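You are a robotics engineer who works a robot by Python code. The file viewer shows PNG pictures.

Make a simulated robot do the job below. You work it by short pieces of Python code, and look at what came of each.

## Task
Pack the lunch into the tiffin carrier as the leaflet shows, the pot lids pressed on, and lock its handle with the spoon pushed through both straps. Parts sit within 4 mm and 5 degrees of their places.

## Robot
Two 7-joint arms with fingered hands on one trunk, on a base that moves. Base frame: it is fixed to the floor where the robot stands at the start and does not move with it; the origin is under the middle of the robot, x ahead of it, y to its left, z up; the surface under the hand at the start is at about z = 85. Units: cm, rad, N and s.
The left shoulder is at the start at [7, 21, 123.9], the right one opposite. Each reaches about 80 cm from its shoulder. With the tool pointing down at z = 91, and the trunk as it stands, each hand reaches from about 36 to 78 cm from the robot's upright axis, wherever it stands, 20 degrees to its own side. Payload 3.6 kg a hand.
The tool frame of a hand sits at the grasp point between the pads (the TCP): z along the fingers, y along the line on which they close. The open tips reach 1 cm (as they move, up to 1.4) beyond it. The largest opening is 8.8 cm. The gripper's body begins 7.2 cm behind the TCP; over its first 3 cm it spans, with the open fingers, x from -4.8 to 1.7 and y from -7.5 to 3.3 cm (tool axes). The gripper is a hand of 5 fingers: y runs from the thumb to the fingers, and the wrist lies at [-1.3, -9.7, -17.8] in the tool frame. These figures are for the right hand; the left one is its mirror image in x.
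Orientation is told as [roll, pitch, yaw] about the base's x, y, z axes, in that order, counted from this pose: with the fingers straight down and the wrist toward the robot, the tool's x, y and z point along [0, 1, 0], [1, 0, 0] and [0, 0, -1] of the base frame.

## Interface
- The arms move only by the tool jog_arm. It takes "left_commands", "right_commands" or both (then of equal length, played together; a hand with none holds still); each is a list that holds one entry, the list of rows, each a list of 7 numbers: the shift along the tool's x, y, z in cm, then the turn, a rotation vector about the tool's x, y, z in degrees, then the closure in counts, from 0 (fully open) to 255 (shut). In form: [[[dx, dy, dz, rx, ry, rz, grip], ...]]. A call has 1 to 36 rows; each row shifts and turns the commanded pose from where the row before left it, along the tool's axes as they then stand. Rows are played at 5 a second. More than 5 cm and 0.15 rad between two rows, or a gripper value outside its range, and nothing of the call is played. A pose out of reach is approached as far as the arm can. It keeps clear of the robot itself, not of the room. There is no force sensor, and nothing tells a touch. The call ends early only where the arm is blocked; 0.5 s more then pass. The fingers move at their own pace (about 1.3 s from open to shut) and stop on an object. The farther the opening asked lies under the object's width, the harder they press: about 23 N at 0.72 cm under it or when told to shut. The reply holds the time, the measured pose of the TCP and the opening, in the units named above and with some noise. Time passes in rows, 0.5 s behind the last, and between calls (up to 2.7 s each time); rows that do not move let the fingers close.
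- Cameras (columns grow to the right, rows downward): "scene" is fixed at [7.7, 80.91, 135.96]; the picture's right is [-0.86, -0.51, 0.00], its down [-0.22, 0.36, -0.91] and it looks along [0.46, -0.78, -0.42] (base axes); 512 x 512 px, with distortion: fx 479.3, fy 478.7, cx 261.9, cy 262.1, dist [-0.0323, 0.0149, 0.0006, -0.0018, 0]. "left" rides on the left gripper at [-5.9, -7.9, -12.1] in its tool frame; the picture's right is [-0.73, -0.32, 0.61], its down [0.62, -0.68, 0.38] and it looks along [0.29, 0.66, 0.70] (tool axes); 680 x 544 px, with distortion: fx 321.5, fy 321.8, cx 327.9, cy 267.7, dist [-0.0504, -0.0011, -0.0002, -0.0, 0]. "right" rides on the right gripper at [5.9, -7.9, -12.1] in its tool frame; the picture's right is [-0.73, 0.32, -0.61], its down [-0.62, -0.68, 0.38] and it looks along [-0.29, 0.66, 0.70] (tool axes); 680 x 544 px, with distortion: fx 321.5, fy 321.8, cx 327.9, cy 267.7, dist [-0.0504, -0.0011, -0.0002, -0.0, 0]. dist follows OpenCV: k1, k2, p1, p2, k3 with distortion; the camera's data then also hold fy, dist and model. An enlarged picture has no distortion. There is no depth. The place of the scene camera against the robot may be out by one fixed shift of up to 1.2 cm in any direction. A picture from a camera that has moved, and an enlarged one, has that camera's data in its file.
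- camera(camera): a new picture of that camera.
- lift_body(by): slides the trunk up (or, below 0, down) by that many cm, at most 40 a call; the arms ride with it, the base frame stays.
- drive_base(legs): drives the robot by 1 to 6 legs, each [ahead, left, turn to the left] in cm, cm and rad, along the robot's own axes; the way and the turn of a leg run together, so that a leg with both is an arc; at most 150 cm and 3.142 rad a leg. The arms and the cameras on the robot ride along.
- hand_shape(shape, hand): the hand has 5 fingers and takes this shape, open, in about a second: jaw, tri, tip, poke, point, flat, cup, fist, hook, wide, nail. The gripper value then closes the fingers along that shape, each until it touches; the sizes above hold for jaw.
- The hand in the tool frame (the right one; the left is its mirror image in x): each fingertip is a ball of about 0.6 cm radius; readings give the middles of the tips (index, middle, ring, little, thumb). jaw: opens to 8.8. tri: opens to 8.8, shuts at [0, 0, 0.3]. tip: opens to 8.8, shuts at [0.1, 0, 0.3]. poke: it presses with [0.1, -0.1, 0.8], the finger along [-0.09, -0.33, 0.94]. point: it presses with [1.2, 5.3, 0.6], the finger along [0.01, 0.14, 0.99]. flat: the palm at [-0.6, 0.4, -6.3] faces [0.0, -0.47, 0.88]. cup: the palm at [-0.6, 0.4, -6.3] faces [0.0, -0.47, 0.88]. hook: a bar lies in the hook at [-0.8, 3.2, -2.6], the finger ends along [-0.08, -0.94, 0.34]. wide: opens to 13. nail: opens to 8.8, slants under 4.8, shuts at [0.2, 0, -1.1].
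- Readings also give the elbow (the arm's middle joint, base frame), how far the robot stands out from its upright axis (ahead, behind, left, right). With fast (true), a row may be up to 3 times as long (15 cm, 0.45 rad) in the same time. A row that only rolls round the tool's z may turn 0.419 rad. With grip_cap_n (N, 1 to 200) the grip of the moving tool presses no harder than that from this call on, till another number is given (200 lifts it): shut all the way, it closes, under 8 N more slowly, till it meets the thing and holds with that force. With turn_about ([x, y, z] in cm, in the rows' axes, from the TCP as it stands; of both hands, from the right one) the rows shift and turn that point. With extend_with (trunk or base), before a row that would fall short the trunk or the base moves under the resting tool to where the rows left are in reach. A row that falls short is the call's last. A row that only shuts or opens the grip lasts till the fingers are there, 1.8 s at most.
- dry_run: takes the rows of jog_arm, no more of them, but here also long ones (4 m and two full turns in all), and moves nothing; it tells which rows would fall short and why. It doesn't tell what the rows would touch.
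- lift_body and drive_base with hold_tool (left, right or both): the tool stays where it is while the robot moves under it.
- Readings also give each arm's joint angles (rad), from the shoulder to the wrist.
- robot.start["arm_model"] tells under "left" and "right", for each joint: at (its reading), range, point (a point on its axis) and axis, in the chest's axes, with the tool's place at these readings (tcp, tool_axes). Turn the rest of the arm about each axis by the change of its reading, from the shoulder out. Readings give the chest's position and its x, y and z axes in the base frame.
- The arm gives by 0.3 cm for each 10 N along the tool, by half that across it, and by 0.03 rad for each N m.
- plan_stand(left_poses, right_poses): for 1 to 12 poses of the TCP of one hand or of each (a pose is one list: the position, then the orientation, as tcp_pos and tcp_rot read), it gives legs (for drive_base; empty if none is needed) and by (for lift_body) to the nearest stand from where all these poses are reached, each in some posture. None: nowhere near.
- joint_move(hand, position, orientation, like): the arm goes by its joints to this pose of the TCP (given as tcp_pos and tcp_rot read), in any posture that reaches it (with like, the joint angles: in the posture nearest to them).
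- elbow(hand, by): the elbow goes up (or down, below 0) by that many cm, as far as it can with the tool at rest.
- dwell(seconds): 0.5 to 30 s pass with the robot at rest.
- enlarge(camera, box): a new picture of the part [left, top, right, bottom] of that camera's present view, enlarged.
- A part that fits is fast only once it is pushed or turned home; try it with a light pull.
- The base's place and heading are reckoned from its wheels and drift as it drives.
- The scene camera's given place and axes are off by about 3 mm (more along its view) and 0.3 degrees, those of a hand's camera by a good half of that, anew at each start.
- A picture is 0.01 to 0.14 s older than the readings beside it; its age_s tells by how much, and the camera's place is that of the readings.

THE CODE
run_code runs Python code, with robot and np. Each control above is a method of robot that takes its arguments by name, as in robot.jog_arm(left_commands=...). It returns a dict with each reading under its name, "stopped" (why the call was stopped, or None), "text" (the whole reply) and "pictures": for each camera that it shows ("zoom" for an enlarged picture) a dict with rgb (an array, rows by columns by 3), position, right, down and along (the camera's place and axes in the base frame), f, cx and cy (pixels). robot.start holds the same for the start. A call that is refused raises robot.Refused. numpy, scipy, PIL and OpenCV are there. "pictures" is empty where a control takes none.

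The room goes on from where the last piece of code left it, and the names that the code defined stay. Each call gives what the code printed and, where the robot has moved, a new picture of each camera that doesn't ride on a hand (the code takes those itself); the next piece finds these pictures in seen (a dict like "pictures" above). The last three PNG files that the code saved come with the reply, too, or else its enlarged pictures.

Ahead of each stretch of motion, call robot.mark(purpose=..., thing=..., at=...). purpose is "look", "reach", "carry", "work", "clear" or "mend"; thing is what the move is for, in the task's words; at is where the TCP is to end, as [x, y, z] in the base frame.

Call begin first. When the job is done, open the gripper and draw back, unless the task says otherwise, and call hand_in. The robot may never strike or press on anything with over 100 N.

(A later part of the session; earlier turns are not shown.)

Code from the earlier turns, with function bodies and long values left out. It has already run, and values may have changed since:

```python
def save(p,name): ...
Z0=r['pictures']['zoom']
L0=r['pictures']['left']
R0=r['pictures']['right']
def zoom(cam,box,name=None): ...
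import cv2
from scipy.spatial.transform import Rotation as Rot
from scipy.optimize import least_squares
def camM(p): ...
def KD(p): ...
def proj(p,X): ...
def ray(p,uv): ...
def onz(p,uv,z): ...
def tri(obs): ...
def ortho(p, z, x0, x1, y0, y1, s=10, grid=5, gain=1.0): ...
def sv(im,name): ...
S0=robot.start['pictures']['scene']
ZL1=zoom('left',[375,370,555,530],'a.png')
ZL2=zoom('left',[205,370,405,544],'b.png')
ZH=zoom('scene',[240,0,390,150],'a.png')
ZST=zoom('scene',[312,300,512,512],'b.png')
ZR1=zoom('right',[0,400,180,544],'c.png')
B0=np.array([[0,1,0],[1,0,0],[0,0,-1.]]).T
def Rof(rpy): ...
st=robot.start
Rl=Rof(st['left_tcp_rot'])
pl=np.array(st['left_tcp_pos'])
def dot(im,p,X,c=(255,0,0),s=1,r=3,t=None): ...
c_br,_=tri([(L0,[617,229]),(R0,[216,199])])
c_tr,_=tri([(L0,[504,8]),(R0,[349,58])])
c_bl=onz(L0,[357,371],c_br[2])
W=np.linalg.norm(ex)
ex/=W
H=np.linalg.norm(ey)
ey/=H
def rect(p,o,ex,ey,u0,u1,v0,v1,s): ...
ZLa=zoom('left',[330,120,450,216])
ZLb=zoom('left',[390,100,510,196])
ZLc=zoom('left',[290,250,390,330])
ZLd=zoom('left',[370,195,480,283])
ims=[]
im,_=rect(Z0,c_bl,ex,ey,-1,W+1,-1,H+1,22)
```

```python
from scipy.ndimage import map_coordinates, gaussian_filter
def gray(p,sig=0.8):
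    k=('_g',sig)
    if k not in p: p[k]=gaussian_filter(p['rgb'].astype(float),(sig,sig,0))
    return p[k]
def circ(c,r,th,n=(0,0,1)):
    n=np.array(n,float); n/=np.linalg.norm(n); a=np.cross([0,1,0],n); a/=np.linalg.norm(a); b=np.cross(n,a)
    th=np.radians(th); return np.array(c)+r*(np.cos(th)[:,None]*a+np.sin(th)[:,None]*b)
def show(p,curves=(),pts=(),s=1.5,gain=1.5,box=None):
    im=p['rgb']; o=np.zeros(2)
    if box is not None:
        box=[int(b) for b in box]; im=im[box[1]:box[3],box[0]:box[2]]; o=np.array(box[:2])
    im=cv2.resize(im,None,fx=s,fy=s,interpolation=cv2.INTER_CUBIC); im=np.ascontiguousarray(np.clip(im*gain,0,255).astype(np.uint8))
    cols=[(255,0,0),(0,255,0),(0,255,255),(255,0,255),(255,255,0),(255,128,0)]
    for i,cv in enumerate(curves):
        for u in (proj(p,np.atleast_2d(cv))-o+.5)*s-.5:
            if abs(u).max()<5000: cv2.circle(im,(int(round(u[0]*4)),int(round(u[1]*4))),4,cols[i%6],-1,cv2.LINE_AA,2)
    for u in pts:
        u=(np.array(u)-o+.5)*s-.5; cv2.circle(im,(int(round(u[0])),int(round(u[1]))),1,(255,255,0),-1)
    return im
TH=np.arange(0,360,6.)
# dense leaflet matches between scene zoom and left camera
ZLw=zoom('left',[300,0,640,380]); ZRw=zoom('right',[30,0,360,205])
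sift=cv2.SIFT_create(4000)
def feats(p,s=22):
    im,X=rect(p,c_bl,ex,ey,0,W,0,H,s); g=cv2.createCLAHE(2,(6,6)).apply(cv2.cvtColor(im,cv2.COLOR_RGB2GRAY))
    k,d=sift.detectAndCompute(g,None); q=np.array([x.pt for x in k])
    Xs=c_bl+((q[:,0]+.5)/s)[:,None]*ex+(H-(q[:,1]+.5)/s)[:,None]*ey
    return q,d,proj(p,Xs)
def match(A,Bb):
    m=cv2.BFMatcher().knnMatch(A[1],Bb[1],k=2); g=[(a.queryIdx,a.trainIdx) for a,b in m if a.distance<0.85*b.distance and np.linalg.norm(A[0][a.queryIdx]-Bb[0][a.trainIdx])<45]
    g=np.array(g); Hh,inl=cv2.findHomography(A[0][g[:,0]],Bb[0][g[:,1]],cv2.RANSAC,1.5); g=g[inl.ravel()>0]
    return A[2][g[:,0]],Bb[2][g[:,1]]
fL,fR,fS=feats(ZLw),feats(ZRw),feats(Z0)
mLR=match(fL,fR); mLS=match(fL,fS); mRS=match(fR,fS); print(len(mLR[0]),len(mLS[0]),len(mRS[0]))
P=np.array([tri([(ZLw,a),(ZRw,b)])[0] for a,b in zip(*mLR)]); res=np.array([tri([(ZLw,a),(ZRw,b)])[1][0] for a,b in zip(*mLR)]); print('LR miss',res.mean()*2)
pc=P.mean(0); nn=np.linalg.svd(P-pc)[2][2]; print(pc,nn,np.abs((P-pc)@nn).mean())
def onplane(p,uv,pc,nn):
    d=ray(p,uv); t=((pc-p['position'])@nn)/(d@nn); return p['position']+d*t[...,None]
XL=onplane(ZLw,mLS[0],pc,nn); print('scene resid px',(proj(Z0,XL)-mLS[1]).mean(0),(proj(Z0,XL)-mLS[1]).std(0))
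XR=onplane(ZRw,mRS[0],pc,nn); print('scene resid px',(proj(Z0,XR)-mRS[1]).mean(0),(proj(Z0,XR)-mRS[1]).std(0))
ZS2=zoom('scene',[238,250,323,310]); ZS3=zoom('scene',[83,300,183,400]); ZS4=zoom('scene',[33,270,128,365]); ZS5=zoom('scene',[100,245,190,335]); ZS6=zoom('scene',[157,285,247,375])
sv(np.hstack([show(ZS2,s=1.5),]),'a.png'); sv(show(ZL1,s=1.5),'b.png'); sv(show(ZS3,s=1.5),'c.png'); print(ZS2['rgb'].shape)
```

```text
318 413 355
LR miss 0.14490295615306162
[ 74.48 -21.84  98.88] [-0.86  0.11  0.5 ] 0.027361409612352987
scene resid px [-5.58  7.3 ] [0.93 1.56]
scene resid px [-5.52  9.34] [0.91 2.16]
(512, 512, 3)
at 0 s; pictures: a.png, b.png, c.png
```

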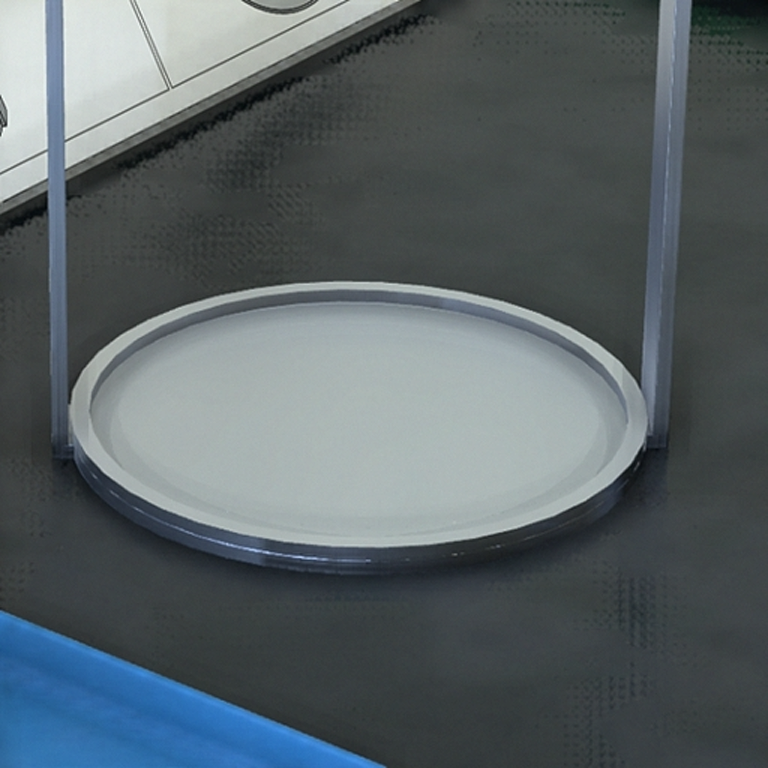

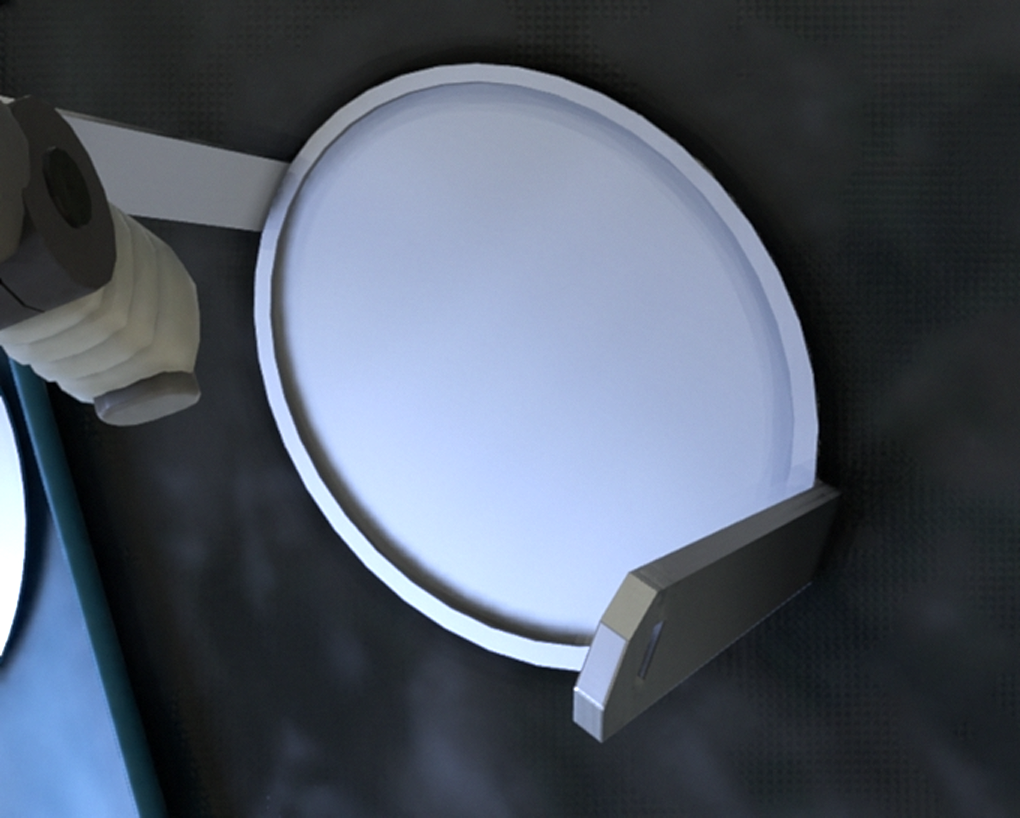

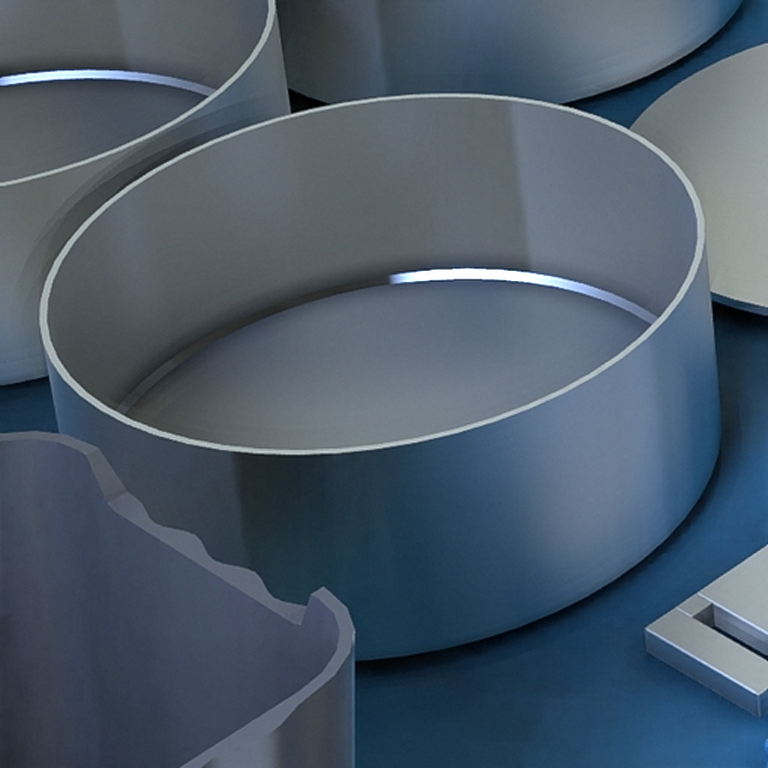

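```python
SC=dict(d=np.zeros(3),w=np.zeros(3))
def isscene(p): return np.linalg.norm(np.array(p.get('pos0',p['position']))-[7.7,80.91,135.96])<0.05
def corr(p,d=None,w=None):
    q=dict(p)
    if 'pos0' not in p: q['pos0']=np.array(p['position']); q['M0']=camM(p)
    if isscene(q):
        d=SC['d'] if d is None else d; w=SC['w'] if w is None else w
        M=q['M0']@Rot.from_rotvec(w).as_matrix().T
        q['position']=q['pos0']+d; q['right'],q['down'],q['along']=M
    return q
def cres(p,uv,c,r,n=None):
    # pixel distance of points from a projected circle
    uv=np.asarray(uv,float)
    if n is None: n=np.array([0,0,1.])
    X=onplane(p,uv,np.array(c),n); v=X-c; nv=np.linalg.norm(v,axis=1); v=v/nv[:,None]
    Q=c+v*r; t=np.cross(n,v); a=proj(p,Q); b=proj(p,Q+0.01*t)-a; b/=np.linalg.norm(b,axis=1)[:,None]
    e=uv-a; cr=e[:,0]*b[:,1]-e[:,1]*b[:,0]
    return cr
def edgepts(p,X,k=5,mode='edge',sig=0.8,thr=2.0,closed=False):
    u=proj(p,X); t=np.gradient(u,axis=0); t/=np.linalg.norm(t,axis=1)[:,None]+1e-9; n=np.c_[t[:,1],-t[:,0]]
    s=np.arange(-k,k+.01,0.25); g=gray(p,sig); out=[]; Hh,Ww=g.shape[:2]
    for a,b,tt in zip(u,n,t):
        if not(k+2<a[0]<Ww-k-3 and k+2<a[1]<Hh-k-3): continue
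        pr=0
        for o in (-1.5,0,1.5):
            q=a+s[:,None]*b+o*tt
            pr=pr+np.stack([map_coordinates(g[...,c],[q[:,1],q[:,0]],order=1) for c in range(3)],1)/3
        if mode=='edge': v=np.linalg.norm(np.gradient(pr,axis=0),axis=1)*4/1.7
        elif mode=='ridge': v=-np.gradient(np.gradient(gaussian_filter(pr.mean(1),2)))*16
        elif callable(mode): v=np.abs(np.gradient(mode(pr)))*4
        i=np.argmax(v)
        if 1<i<len(s)-2 and v[i]>thr: out.append(a+s[i]*b)
    return np.array(out).reshape(-1,2)
f=lambda a:(np.array(a,float)+.5)/1.5-.5
man={'ring':[(ZS2,f([(68,410),(130,332),(240,291),(345,280),(480,294),(590,340),(648,420),(600,490),(480,538),(360,547),(240,535),(130,495)])),(ZL1,f([(255,300),(300,150),(400,75),(480,64),(600,92),(720,185),(800,320),(818,440),(560,668),(450,635),(340,535),(275,410)]))],
 't1':[(ZS3,f([(44,320),(100,212),(250,125),(440,96),(600,120),(700,220),(650,330),(500,415),(290,452),(120,417)])),(ZL2,np.array([(71,425),(95,310),(165,259),(215,300),(236,400),(215,510),(88,530)],float))],
 't3':[(ZL2,np.array([(70,160),(90,70),(125,26),(208,100),(190,190),(120,245),(85,222)],float)),(S0,np.array([(39,315),(60,294),(95,288),(119,300),(105,315),(65,325)],float))],
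 'lid':[(ZL2,np.array([(316,300),(345,208),(400,170),(510,260),(526,345),(495,440),(428,484),(350,425)],float)),(S0,np.array([(200,303),(235,319),(200,341),(170,311)],float))],
 't2':[(ZL2,np.array([(225,85),(250,135),(295,156),(340,137)],float)),(S0,np.array([(111,281),(130,265),(160,262),(180,274),(165,287),(133,292)],float))]}
names=list(man); x0=np.r_[np.zeros(6),53.5,-2.7,85.7,7.2, 61,34,91.5,7.1, 76,32,91.5,7.1, 58,19,86.5,7.2, 75,16,91.5,7.1]
def bundle(x0,obs,sig=1.0):
    def F(x):
        d,w=x[:3],x[3:6]; r=[d/0.8,w/0.005]
        Zc=corr(Z0,d,w)
        r.append((proj(Zc,XL)-mLS[1]).ravel()/8); r.append((proj(Zc,XR)-mRS[1]).ravel()/8)
        for i,n in enumerate(names):
            c=x[6+4*i:10+4*i]
            for p,uv in obs[n]:
                if len(uv): r.append(cres(corr(p,d,w),uv,c[:3],c[3])/sig)
        r.append([(x[13]-x[17])/0.01,(x[13]-x[25])/0.01])
        return np.concatenate(r)
    return least_squares(F,x0,loss='soft_l1')
s=bundle(x0,man,2); x=s.x; print(x[:3],np.degrees(x[3:6])); print(x[6:].reshape(-1,4))
pics={'ring':[ZS2,ZL1],'t1':[ZS3,ZL2],'t3':[ZS4,ZL2],'lid':[ZS6,ZL2],'t2':[ZS5,ZL2]}
for it,k in enumerate((5,3,2.5)):
    obs={}
    for i,n in enumerate(names):
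        c=x[6+4*i:10+4*i]; obs[n]=[(p,edgepts(corr(p,x[:3],x[3:6]),circ(c[:3],c[3],TH),k,'ridge' if n[0]=='t' else 'edge')) for p in pics[n]]
    s=bundle(x,obs,0.7); x=s.x
print(x[:3],np.degrees(x[3:6])); print(dict(zip(names,x[6:].reshape(-1,4))))
SC['d'],SC['w']=x[:3].copy(),x[3:6].copy(); C=dict(zip(names,x[6:].reshape(-1,4)))
cv=[circ(c[:3],c[3],TH) for c in C.values()]
sv(show(ZL2,cv),'a.png'); sv(np.vstack([np.hstack([show(corr(p),cv,s=1) for p in pp]) for pp in ((ZS2,ZS3),(ZS5,ZS6))]),'b.png')
```

```text
code11:17: RuntimeWarning: invalid value encountered in divide
  Q=c+v*r; t=np.cross(n,v); a=proj(p,Q); b=proj(p,Q+0.01*t)-a; b/=np.linalg.norm(b,axis=1)[:,None]
[-0.65  1.47 -0.77] [-0.25 -0.05  0.13]
[[53.54 -2.83 85.32  7.28]
 [60.33 35.24 90.65  7.  ]
 [75.49 33.22 90.64  7.  ]
 [58.53 19.79 85.61  7.04]
 [73.69 17.81 90.69  7.  ]]
[-0.54  1.22 -0.62] [-0.21  0.06  0.18]
{'ring': array([53.54, -2.85, 85.44,  7.25]), 't1': array([60.36, 35.16, 90.72,  6.98]), 't3': array([75.57, 33.29, 90.72,  6.99]), 'lid': array([58.49, 19.72, 85.73,  7.06]), 't2': array([73.72, 17.87, 90.72,  6.99])}
at 0 s; pictures: a.png, b.png
```

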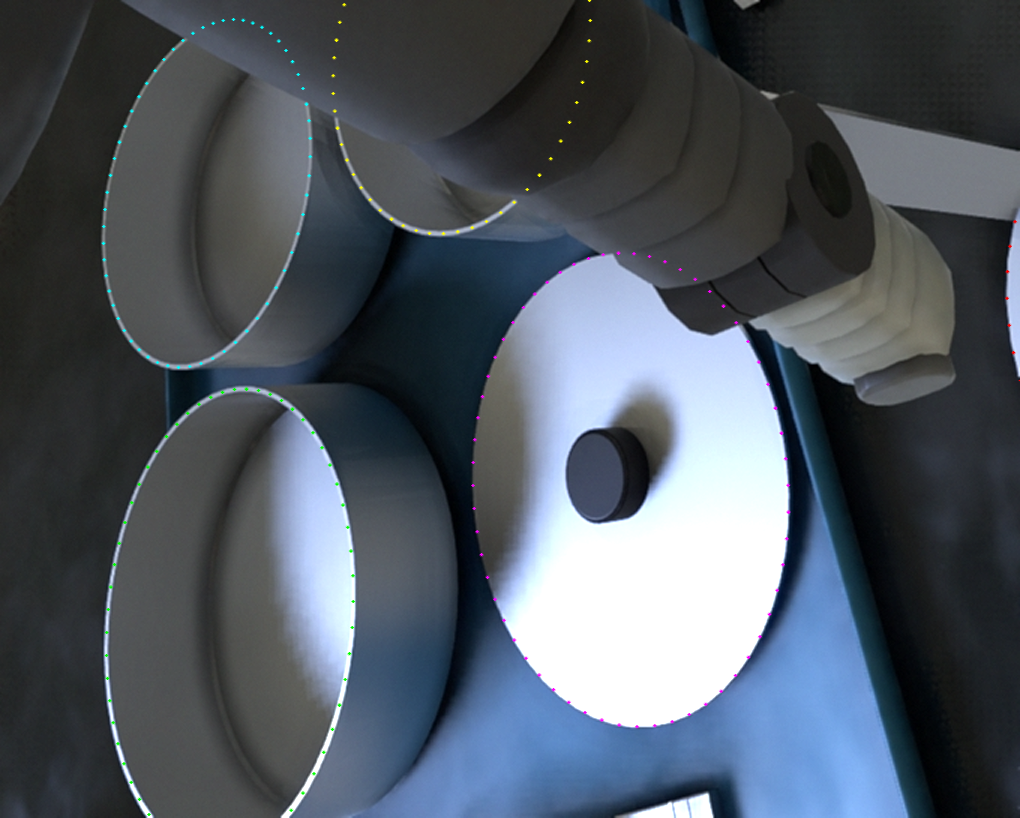

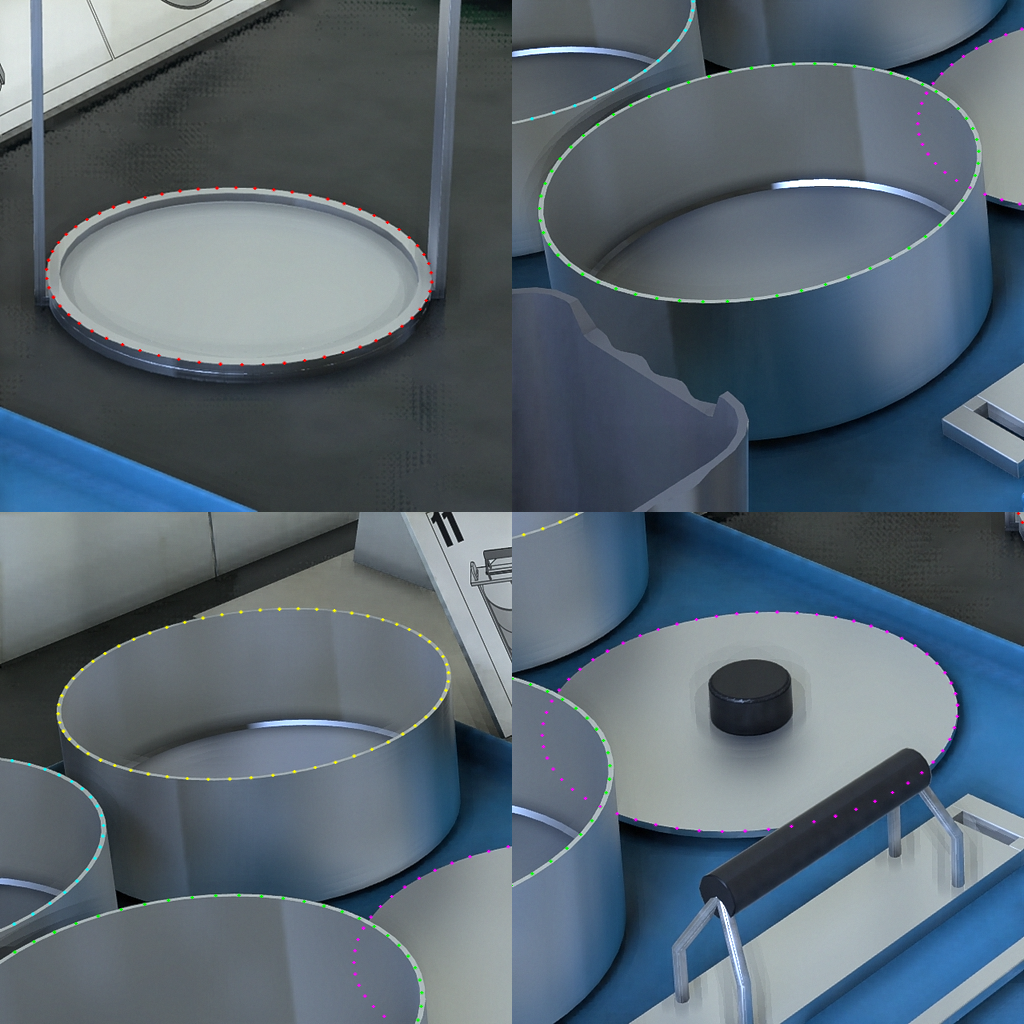

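```python
def zs(box): return corr(zoom('scene',box))
ZT1=zs([295,185,335,225]); ZT2=zs([225,185,265,225])
ZF1=zs([295,175,390,225]); ZF2=zs([375,190,465,245]); ZF3=zs([305,210,385,270])
sv(np.hstack([show(ZT2,s=1),show(ZT1,s=1)]),'a.png')
sv(np.vstack([np.hstack([show(ZF1,s=1),show(ZF2,s=1)]),np.hstack([show(ZF3,s=1),show(zs([265,185,305,225]),s=1)])]),'b.png')
ZR2=zoom('right',[20,170,340,426]); ZR3=zoom('right',[150,330,410,544])
sv(np.vstack([show(ZR2,s=1),show(ZR3,s=1)]),'c.png')
```

```text
at 0 s; pictures: a.png, b.png, c.png
```

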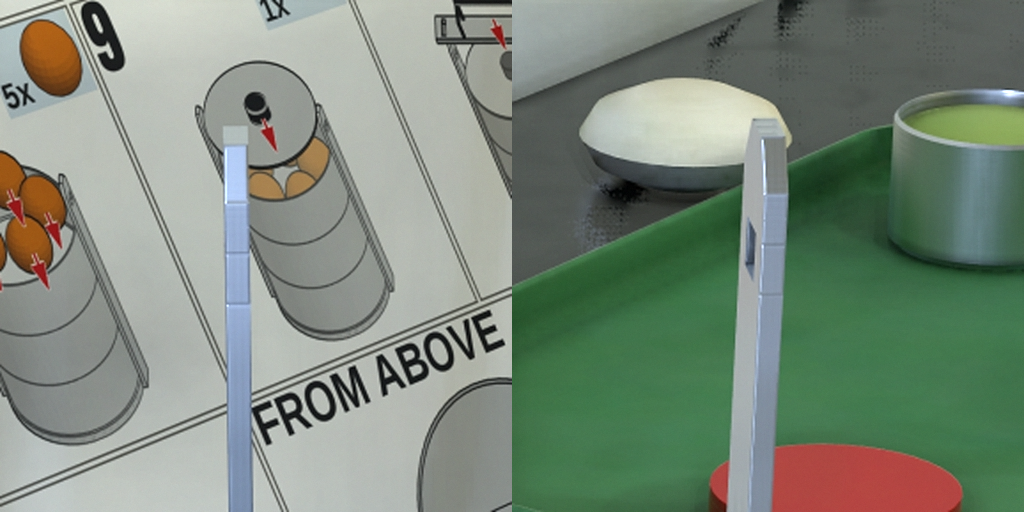

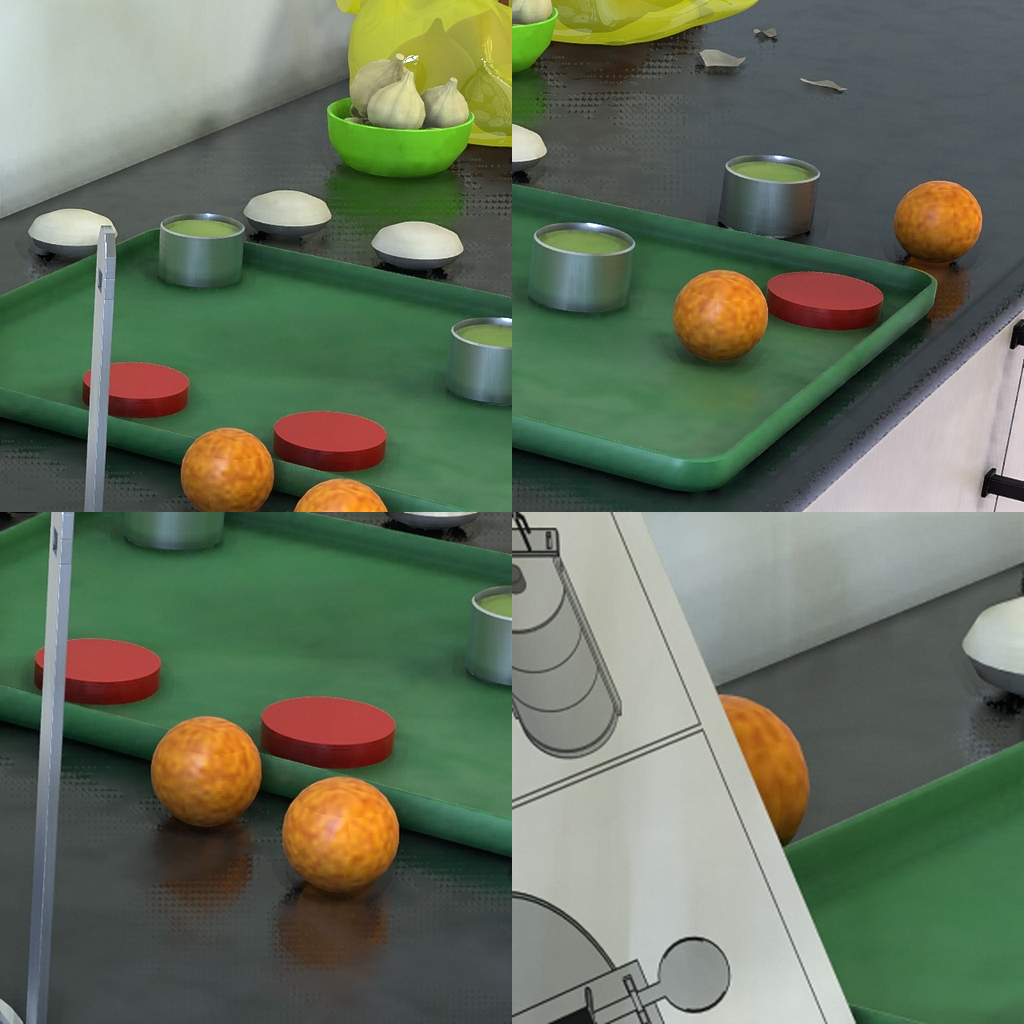

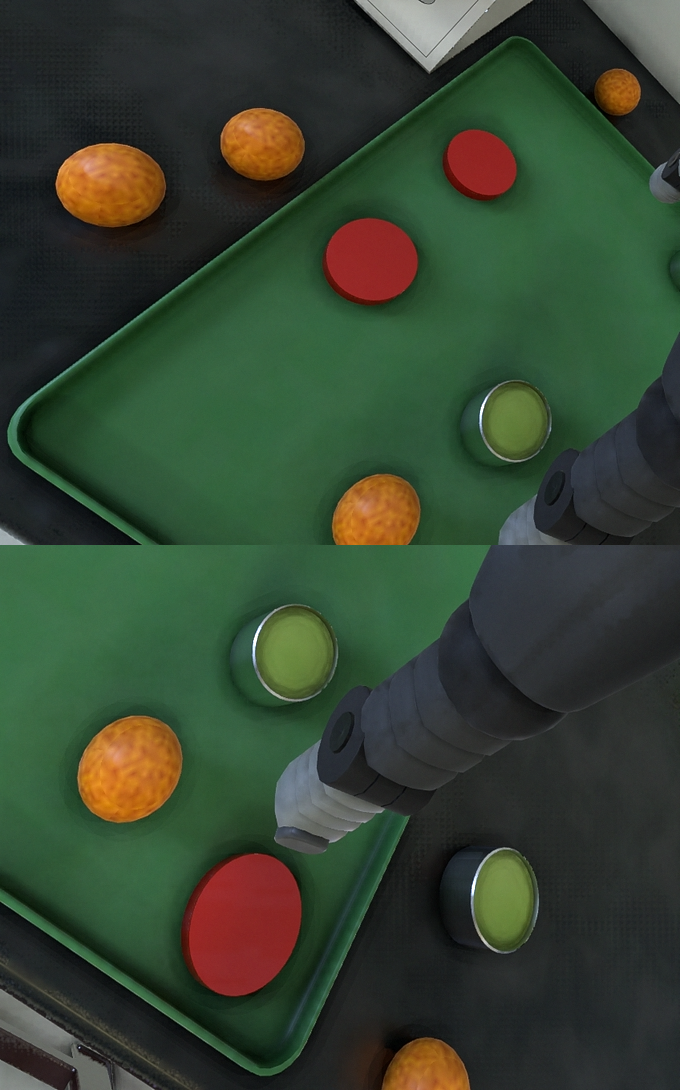

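```python
S0c=corr(S0)
def T(n,obs):
    X,r=tri(obs); print(n,X,r); return X
T('ball a',[(ZR2,[110,185]),(ZF3,[341,324])]); T('ball b',[(ZR2,[262,144]),(ZF3,[206,260])]); T('ball c',[(ZR3,[130,223]),(ZF2,[208,316])])
T('ball d',[(ZR2,[617,92]),(L0,[629,108])]); print('ball e',onz(ZF2,[426,222],87))
T('lid1',[(ZR2,[481,163]),(ZF3,[97,148])]); T('lid2',[(ZR2,[372,258]),(ZF3,[328,208])]); T('lid3',[(ZR3,[245,379]),(ZF2,[313,291])])
T('pot1',[(ZR3,[295,107]),(ZF2,[72,239])]); T('pot2',[(ZR3,[505,355]),(ZF2,[260,170])]); print('pot3',onz(ZF1,[202,226],88.4), onz(R0,[355,296],88.4))
print('idlis',onz(ZF1,[[73,232],[287,213],[417,245]],85.9))
a=T('strap near top',[(ZL1,f([602,660])),(ZT1,[254,128])])
print('ZL1 top corners',onz(ZL1,f([(601,622),(627,639),(602,706),(574,688)]),a[2]))
print('ZL1 shoulder corners',onz(ZL1,f([(630,571),(659,590),(602,742),(574,722)]),a[2]-1.1))
print('ZL1 foot',onz(ZL1,f([(818,480),(840,492),(810,585)]),84.8), 'far foot',onz(ZL1,f([(291,162),(262,231)]),85.44))
print('far top',onz(ZT2,[235,134],a[2]))
print('scene feet',onz(corr(ZS2),f([(52,460),(72,460),(648,449),(666,447)]),84.8))
```

```text
ball a [ 43.33 -26.66  86.82] [0.11 0.11]
ball b [ 50.54 -30.05  86.87] [0.09 0.09]
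ball c [ 35.76 -48.97  87.24] [0.18 0.18]
ball d [ 77.01 -47.38  87.24] [0.07 0.07]
ball e [ 29.25 -70.76  87.  ]
lid1 [ 60.6  -41.41  86.32] [0. 0.]
lid2 [ 48.75 -39.7   86.36] [0.1 0.1]
lid3 [ 32.58 -58.28  86.23] [0.17 0.17]
pot1 [ 44.19 -53.2   88.58] [0.13 0.13]
pot2 [ 39.07 -72.09  88.07] [0.2 0.2]
pot3 [ 66.42 -63.95  88.4 ] [ 66.49 -63.12  88.4 ]
idlis [[ 76.28 -66.07  85.9 ]
 [ 65.88 -77.49  85.9 ]
 [ 56.01 -75.07  85.9 ]]
strap near top [ 47.35  -7.06 105.91] [0.03 0.03]
ZL1 top corners [[ 47.75  -7.31 105.91]
 [ 47.47  -7.53 105.91]
 [ 46.94  -6.72 105.91]
 [ 47.23  -6.48 105.91]]
ZL1 shoulder corners [[ 48.12  -7.78 104.81]
 [ 47.79  -8.01 104.81]
 [ 46.54  -6.11 104.81]
 [ 46.86  -5.87 104.81]]
ZL1 foot [[48.12 -7.7  84.8 ]
 [47.75 -7.97 84.8 ]
 [46.46 -6.11 84.8 ]] far foot [[60.2   0.11 85.44]
 [58.96  2.01 85.44]]
far top [ 59.93   1.07 105.91]
scene feet [[59.21  2.55 84.8 ]
 [58.79  2.29 84.8 ]
 [46.78 -5.64 84.8 ]
 [46.44 -5.97 84.8 ]]
at 0 s; pictures: none, as the robot has not moved
```

```python
ZB=zs([330,400,460,512]); ZB2=zs([400,420,512,512]); ZSTc=corr(ZST)
fl=onz(ZSTc,[[108,508],[200,370],[315,197]],0); print('floor line',fl)
dn=fl[2]-fl[0]; dn/=np.linalg.norm(dn); nc=np.cross(dn,[0,0,1]); print(nc, fl[0]@nc)
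print('handle feet',onplane(ZSTc,np.array([[78,450],[128,383],[93,291],[147,229],[110,117],[168,63]],float),fl[0],nc))
print('counter edge',onz(ZSTc,[[0,170],[188,0]],82),onz(R0,[[0,400],[190,544]],84.8))
print('stool',onz(ZSTc,[[240,452]],0))
sv(np.hstack([show(ZB,s=1),show(ZB2,s=1)]),'a.png')
sv(np.vstack([ortho(S0c,0,-30,45,-70,20,7,gain=1.4),ortho(S0c,20,-30,45,-70,20,7,gain=1.4)]),'b.png')
AM=robot.start['arm_model']
def fk(h,q,full=False):
    m=AM[h]; R=np.eye(3); t=np.zeros(3); pts=[]; axs=[]
    for i in range(7):
        p=np.array(m['point'][i]); a=np.array(m['axis'][i]); a=a/np.linalg.norm(a)
        pts.append(R@p+t); axs.append(R@a)
        Ri=Rot.from_rotvec(a*(q[i]-m['at'][i])).as_matrix()
        t=t+R@(p-Ri@p); R=R@Ri
    P=R@np.array(m['tcp'])+t; RR=R@np.array(m['tool_axes']).T
    return (P,RR,np.array(pts),np.array(axs)) if full else (P,RR)
for h in ('left','right'):
    q=np.array(AM[h]['at']); P,RR,pts,axs=fk(h,q,True); print(h,P+st['chest position'], np.linalg.norm(pts[3]-pts[1]),np.linalg.norm(pts[5]-pts[3]))
    for e in (0.035,0.2,0.4,0.6):
        q[3]=e; pts=fk(h,q,True)[2]; print(e,np.linalg.norm(pts[5]-pts[1]))
def Rh(head,lean=0,pitch=0):
    # head: direction of tool y (deg); lean>0: hand body leans toward tool +x; pitch>0: fingers point forward
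    return Rot.from_euler('z',head,degrees=True).as_matrix()@B0@Rot.from_euler('y',-lean,degrees=True).as_matrix()@Rot.from_euler('x',-pitch,degrees=True).as_matrix()
def rpy(R): return Rot.from_matrix(R@B0.T).as_euler('xyz')
print(Rh(0,20)@[0,0,-10],Rh(0,0,20)@[0,0,1])
print(robot.plan_stand(right_poses=[[76.3,-66,86,0,0,-0.6],[65.9,-77.5,86,0,0,-0.8]])['text'])
```

```text
floor line [[  35.56  -21.47    0.  ]
 [  32.14  -50.64    0.  ]
 [  26.24 -101.2     0.  ]]
[-0.99  0.12  0.  ] -37.81528925236863
handle feet [[ 36.86 -10.37  21.52]
 [ 35.37 -23.11  21.21]
 [ 36.89 -10.15  46.09]
 [ 35.36 -23.19  45.72]
 [ 36.89 -10.09  68.83]
 [ 35.34 -23.42  68.41]]
counter edge [[ 35.59  18.82  82.  ]
 [ 31.58 -13.73  82.  ]] [[ 29.33 -32.29  84.8 ]
 [ 25.77 -56.52  84.8 ]]
stool [[ 22.93 -39.2    0.  ]]
left [ 55.7   -9.2  121.47] 30.821622280470567 29.263596839759806
0.035 59.89468224445175
0.2 60.084980926433666
0.4 59.76813954843964
0.6 58.85452587218408
right [ 36.93 -44.53 117.07] 30.810670229646096 29.267991048242447
0.035 59.88796058827401
0.2 60.07842995377161
0.4 59.7618478789693
0.6 58.848548349003025
[0.   3.42 9.4 ] [ 0.34  0.   -0.94]
legs: None
by: None
at 0 s; pictures: scene, a.png, b.png
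```

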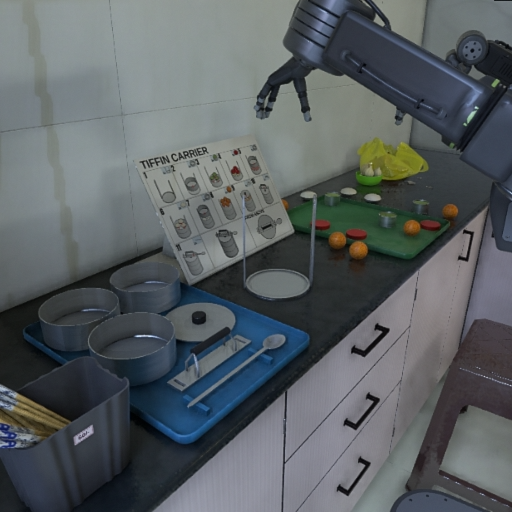

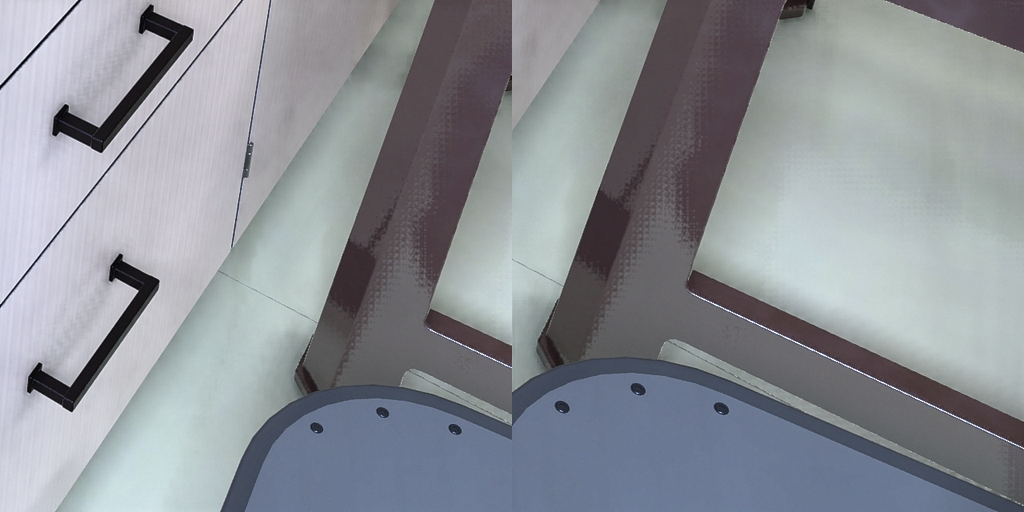

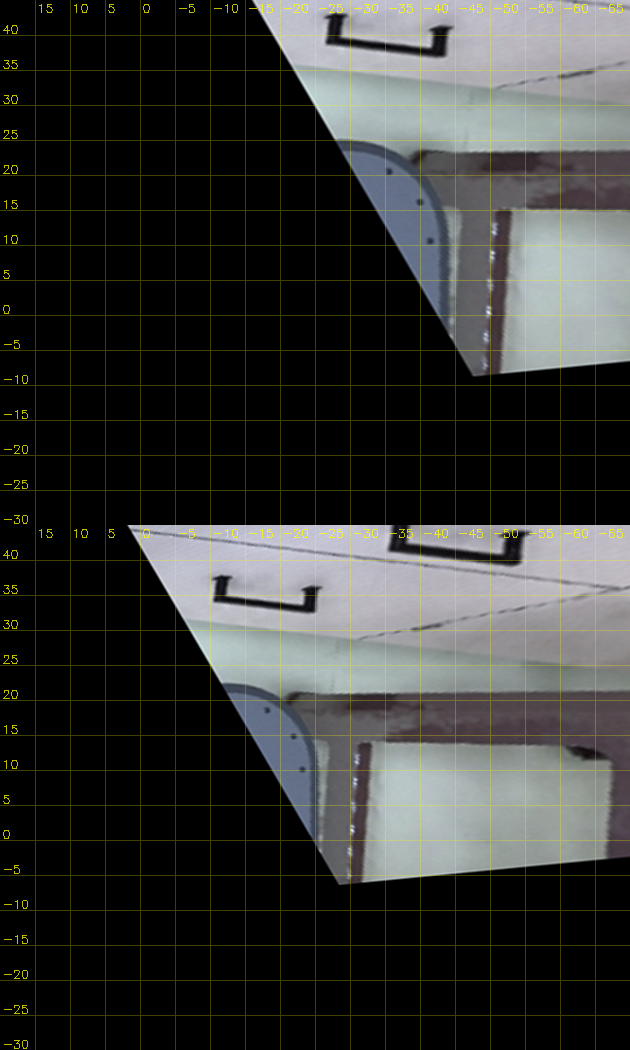

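```python
ST=dict(robot.start)
def upd(r):
    for k,v in r.items():
        if k not in('pictures','text'): ST[k]=v
    if r.get('stopped'): print('STOPPED:',r['stopped']); print(r['text'])
    return r
def pose(h): return np.array(ST[h+'_tcp_pos'],float),Rof(ST[h+'_tcp_rot'])
def rep(h):
    print(h,'pos',np.array(ST[h+'_tcp_pos']),'rpy',np.degrees(ST[h+'_tcp_rot']),'w',ST[h+'_grip_width'],'q',np.array(ST[h+'_joint angles']),'elb',np.array(ST[h+'_elbow']),'t',ST['clock'])
robot.mark(purpose='reach',thing='tiffin tiers and food (stand within reach of all)',at=[64,-16.5,121])
r=upd(robot.drive_base(legs=[[8,-7,0]])); print(r['text'])
r=upd(robot.hand_shape(shape='tri',hand='right')); print(r['right_fingertips'])
L1=robot.camera(camera='left')['pictures']['left']; R1=robot.camera(camera='right')['pictures']['right']
sv(show(L1,s=1),'a.png'); sv(show(R1,s=1),'b.png')
sv(show(zs([215,0,415,200]),s=1.5),'c.png')
```

```text
STOPPED: stopped in leg 1: the robot was blocked; the commanded pose is now the measured one
clock: 3.2
left_tcp_pos: [62.71, -15.44, 121.16]
left_tcp_rot: [0.004, 0.003, 0.001]
left_grip_width: 8.76
left_shape: jaw
left_fingertips: [[-0.49, 4.91, 0.13], [0.86, 5.07, 0.31], [2.26, 4.99, 0.06], [3.62, 4.78, -1.57], [-0.08, -5.01, 0.14]]
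left_joint angles: [2.019, 0.026, -1.679, 1.311, 1.407, -1.414, 1.307]
left_elbow: [41.3, 12.75, 137.26]
right_tcp_pos: [44.01, -50.76, 116.66]
right_tcp_rot: [0.003, 0.004, 0.001]
right_grip_width: 8.77
right_shape: jaw
right_fingertips: [[0.54, 4.9, 0.2], [-0.96, 5.02, 0.35], [-2.25, 5.0, 0.02], [-3.59, 4.84, -1.63], [0.08, -5.0, 0.07]]
right_joint angles: [-1.094, 1.288, 1.58, 2.142, 1.527, -1.415, 0.291]
right_elbow: [8.37, -57.12, 121.15]
trunk travel left (down, up): [-77.5, 16.5]
robot x, y, heading: [6.64, -6.02, 0.0]
stands out: [62.5, 26.7, 26.7, 57.4]
chest position: [6.98, -6.24, 123.92]
chest axes: [[1.0, 0.0002, -0.0032], [-0.0002, 1.0, 0.0026], [0.0032, -0.0026, 1.0]]
stopped in leg 1: the robot was blocked; the commanded pose is now the measured one
clock: 3.2
left_tcp_pos: [62.71, -15.44, 121.16]
left_tcp_rot: [0.004, 0.003, 0.001]
left_grip_width: 8.76
left_shape: jaw
left_fingertips: [[-0.49, 4.91, 0.13], [0.86, 5.07, 0.31], [2.26, 4.99, 0.06], [3.62, 4.78, -1.57], [-0.08, -5.01, 0.14]]
left_joint angles: [2.019, 0.026, -1.679, 1.311, 1.407, -1.414, 1.307]
left_elbow: [41.3, 12.75, 137.26]
right_tcp_pos: [44.01, -50.76, 116.66]
right_tcp_rot: [0.003, 0.004, 0.001]
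right_grip_width: 8.77
right_shape: jaw
right_fingertips: [[0.54, 4.9, 0.2], [-0.96, 5.02, 0.35], [-2.25, 5.0, 0.02], [-3.59, 4.84, -1.63], [0.08, -5.0, 0.07]]
right_joint angles: [-1.094, 1.288, 1.58, 2.142, 1.527, -1.415, 0.291]
right_elbow: [8.37, -57.12, 121.15]
trunk travel left (down, up): [-77.5, 16.5]
robot x, y, heading: [6.64, -6.02, 0.0]
stands out: [62.5, 26.7, 26.7, 57.4]
chest position: [6.98, -6.24, 123.92]
chest axes: [[1.0, 0.0002, -0.0032], [-0.0002, 1.0, 0.0026], [0.0032, -0.0026, 1.0]]
stopped in leg 1: the robot was blocked; the commanded pose is now the measured one
[[0.71, 4.99, 0.22], [-0.68, 5.01, 0.29], [-2.06, -0.48, -4.22], [-3.05, -0.84, -4.61], [0.08, -5.0, 0.07]]
at 4 s; pictures: scene, a.png, b.png, c.png
```

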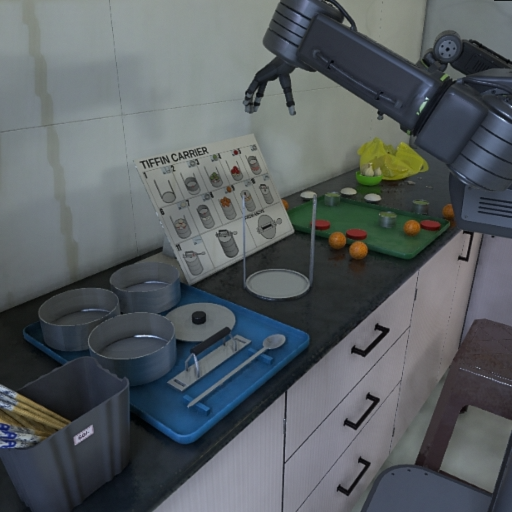

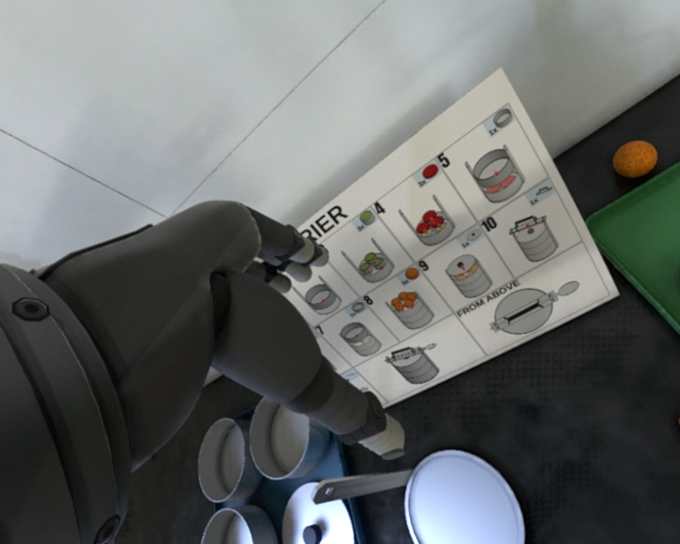

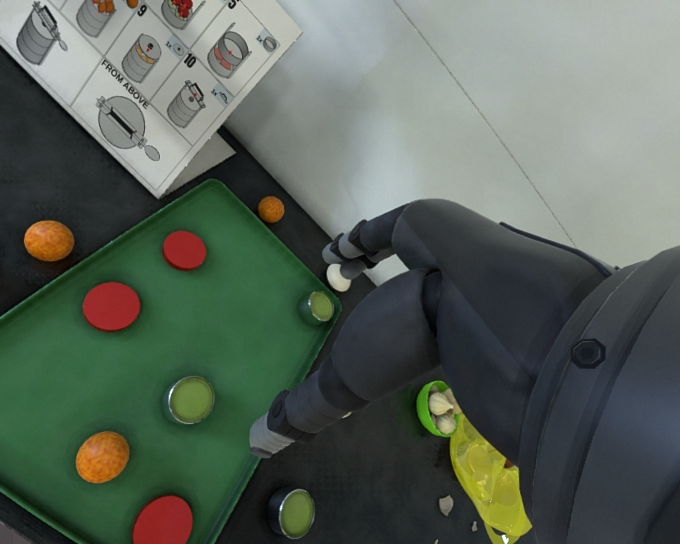

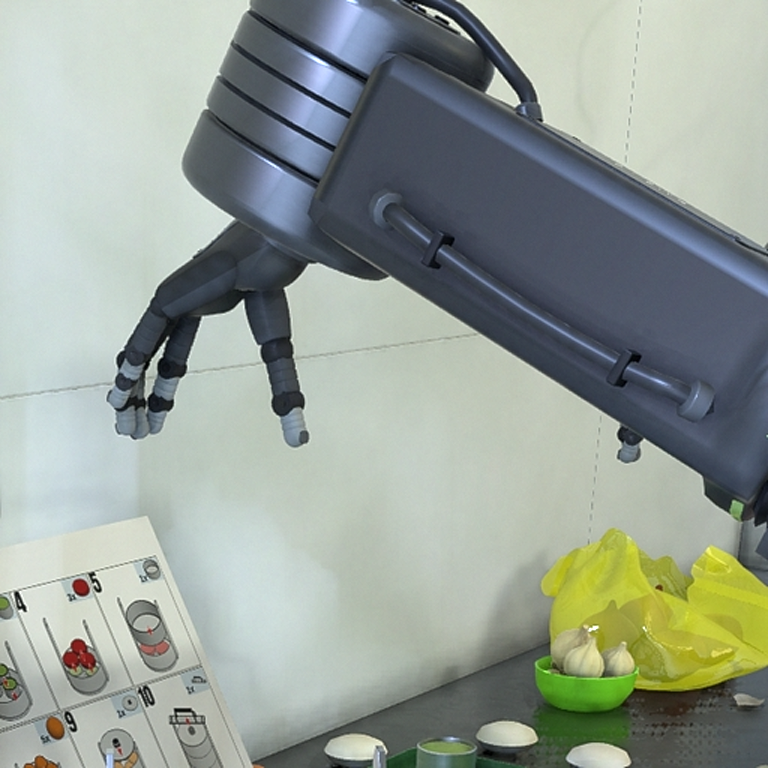

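```python
ZST2=zs([312,300,512,512])
sv(np.hstack([show(ZSTc,s=1),show(ZST2,s=1)]),'a.png')
S1=corr(seen['scene']); print(seen['scene']['position'])
sv(np.vstack([ortho(S1,18.5,-10,45,-70,20,8,gain=1.4)]),'b.png')
ZL3=zoom('left',[290,420,540,544]); ZL4=zoom('left',[190,385,370,544]); ZLw2=zoom('left',[300,50,640,420]); ZRw2=zoom('right',[0,0,310,205])
sv(show(ZL3,cv),'c.png')
for z in (ZLw2,ZRw2):
    m=match(fL,feats(z)); X=onplane(ZLw,m[0],pc,nn); d=ray(z,m[1]); v=X-z['position']; e=v-d*(v*d).sum(1)[:,None]; print(len(X),e.mean(0),e.std(0))
```

```text
[  7.7   80.91 135.96]
685 [-0.07 -0.06 -0.05] [0.02 0.03 0.02]
233 [ 0.18 -0.29  0.02] [0.03 0.02 0.05]
at 4 s; pictures: a.png, b.png, c.png
```

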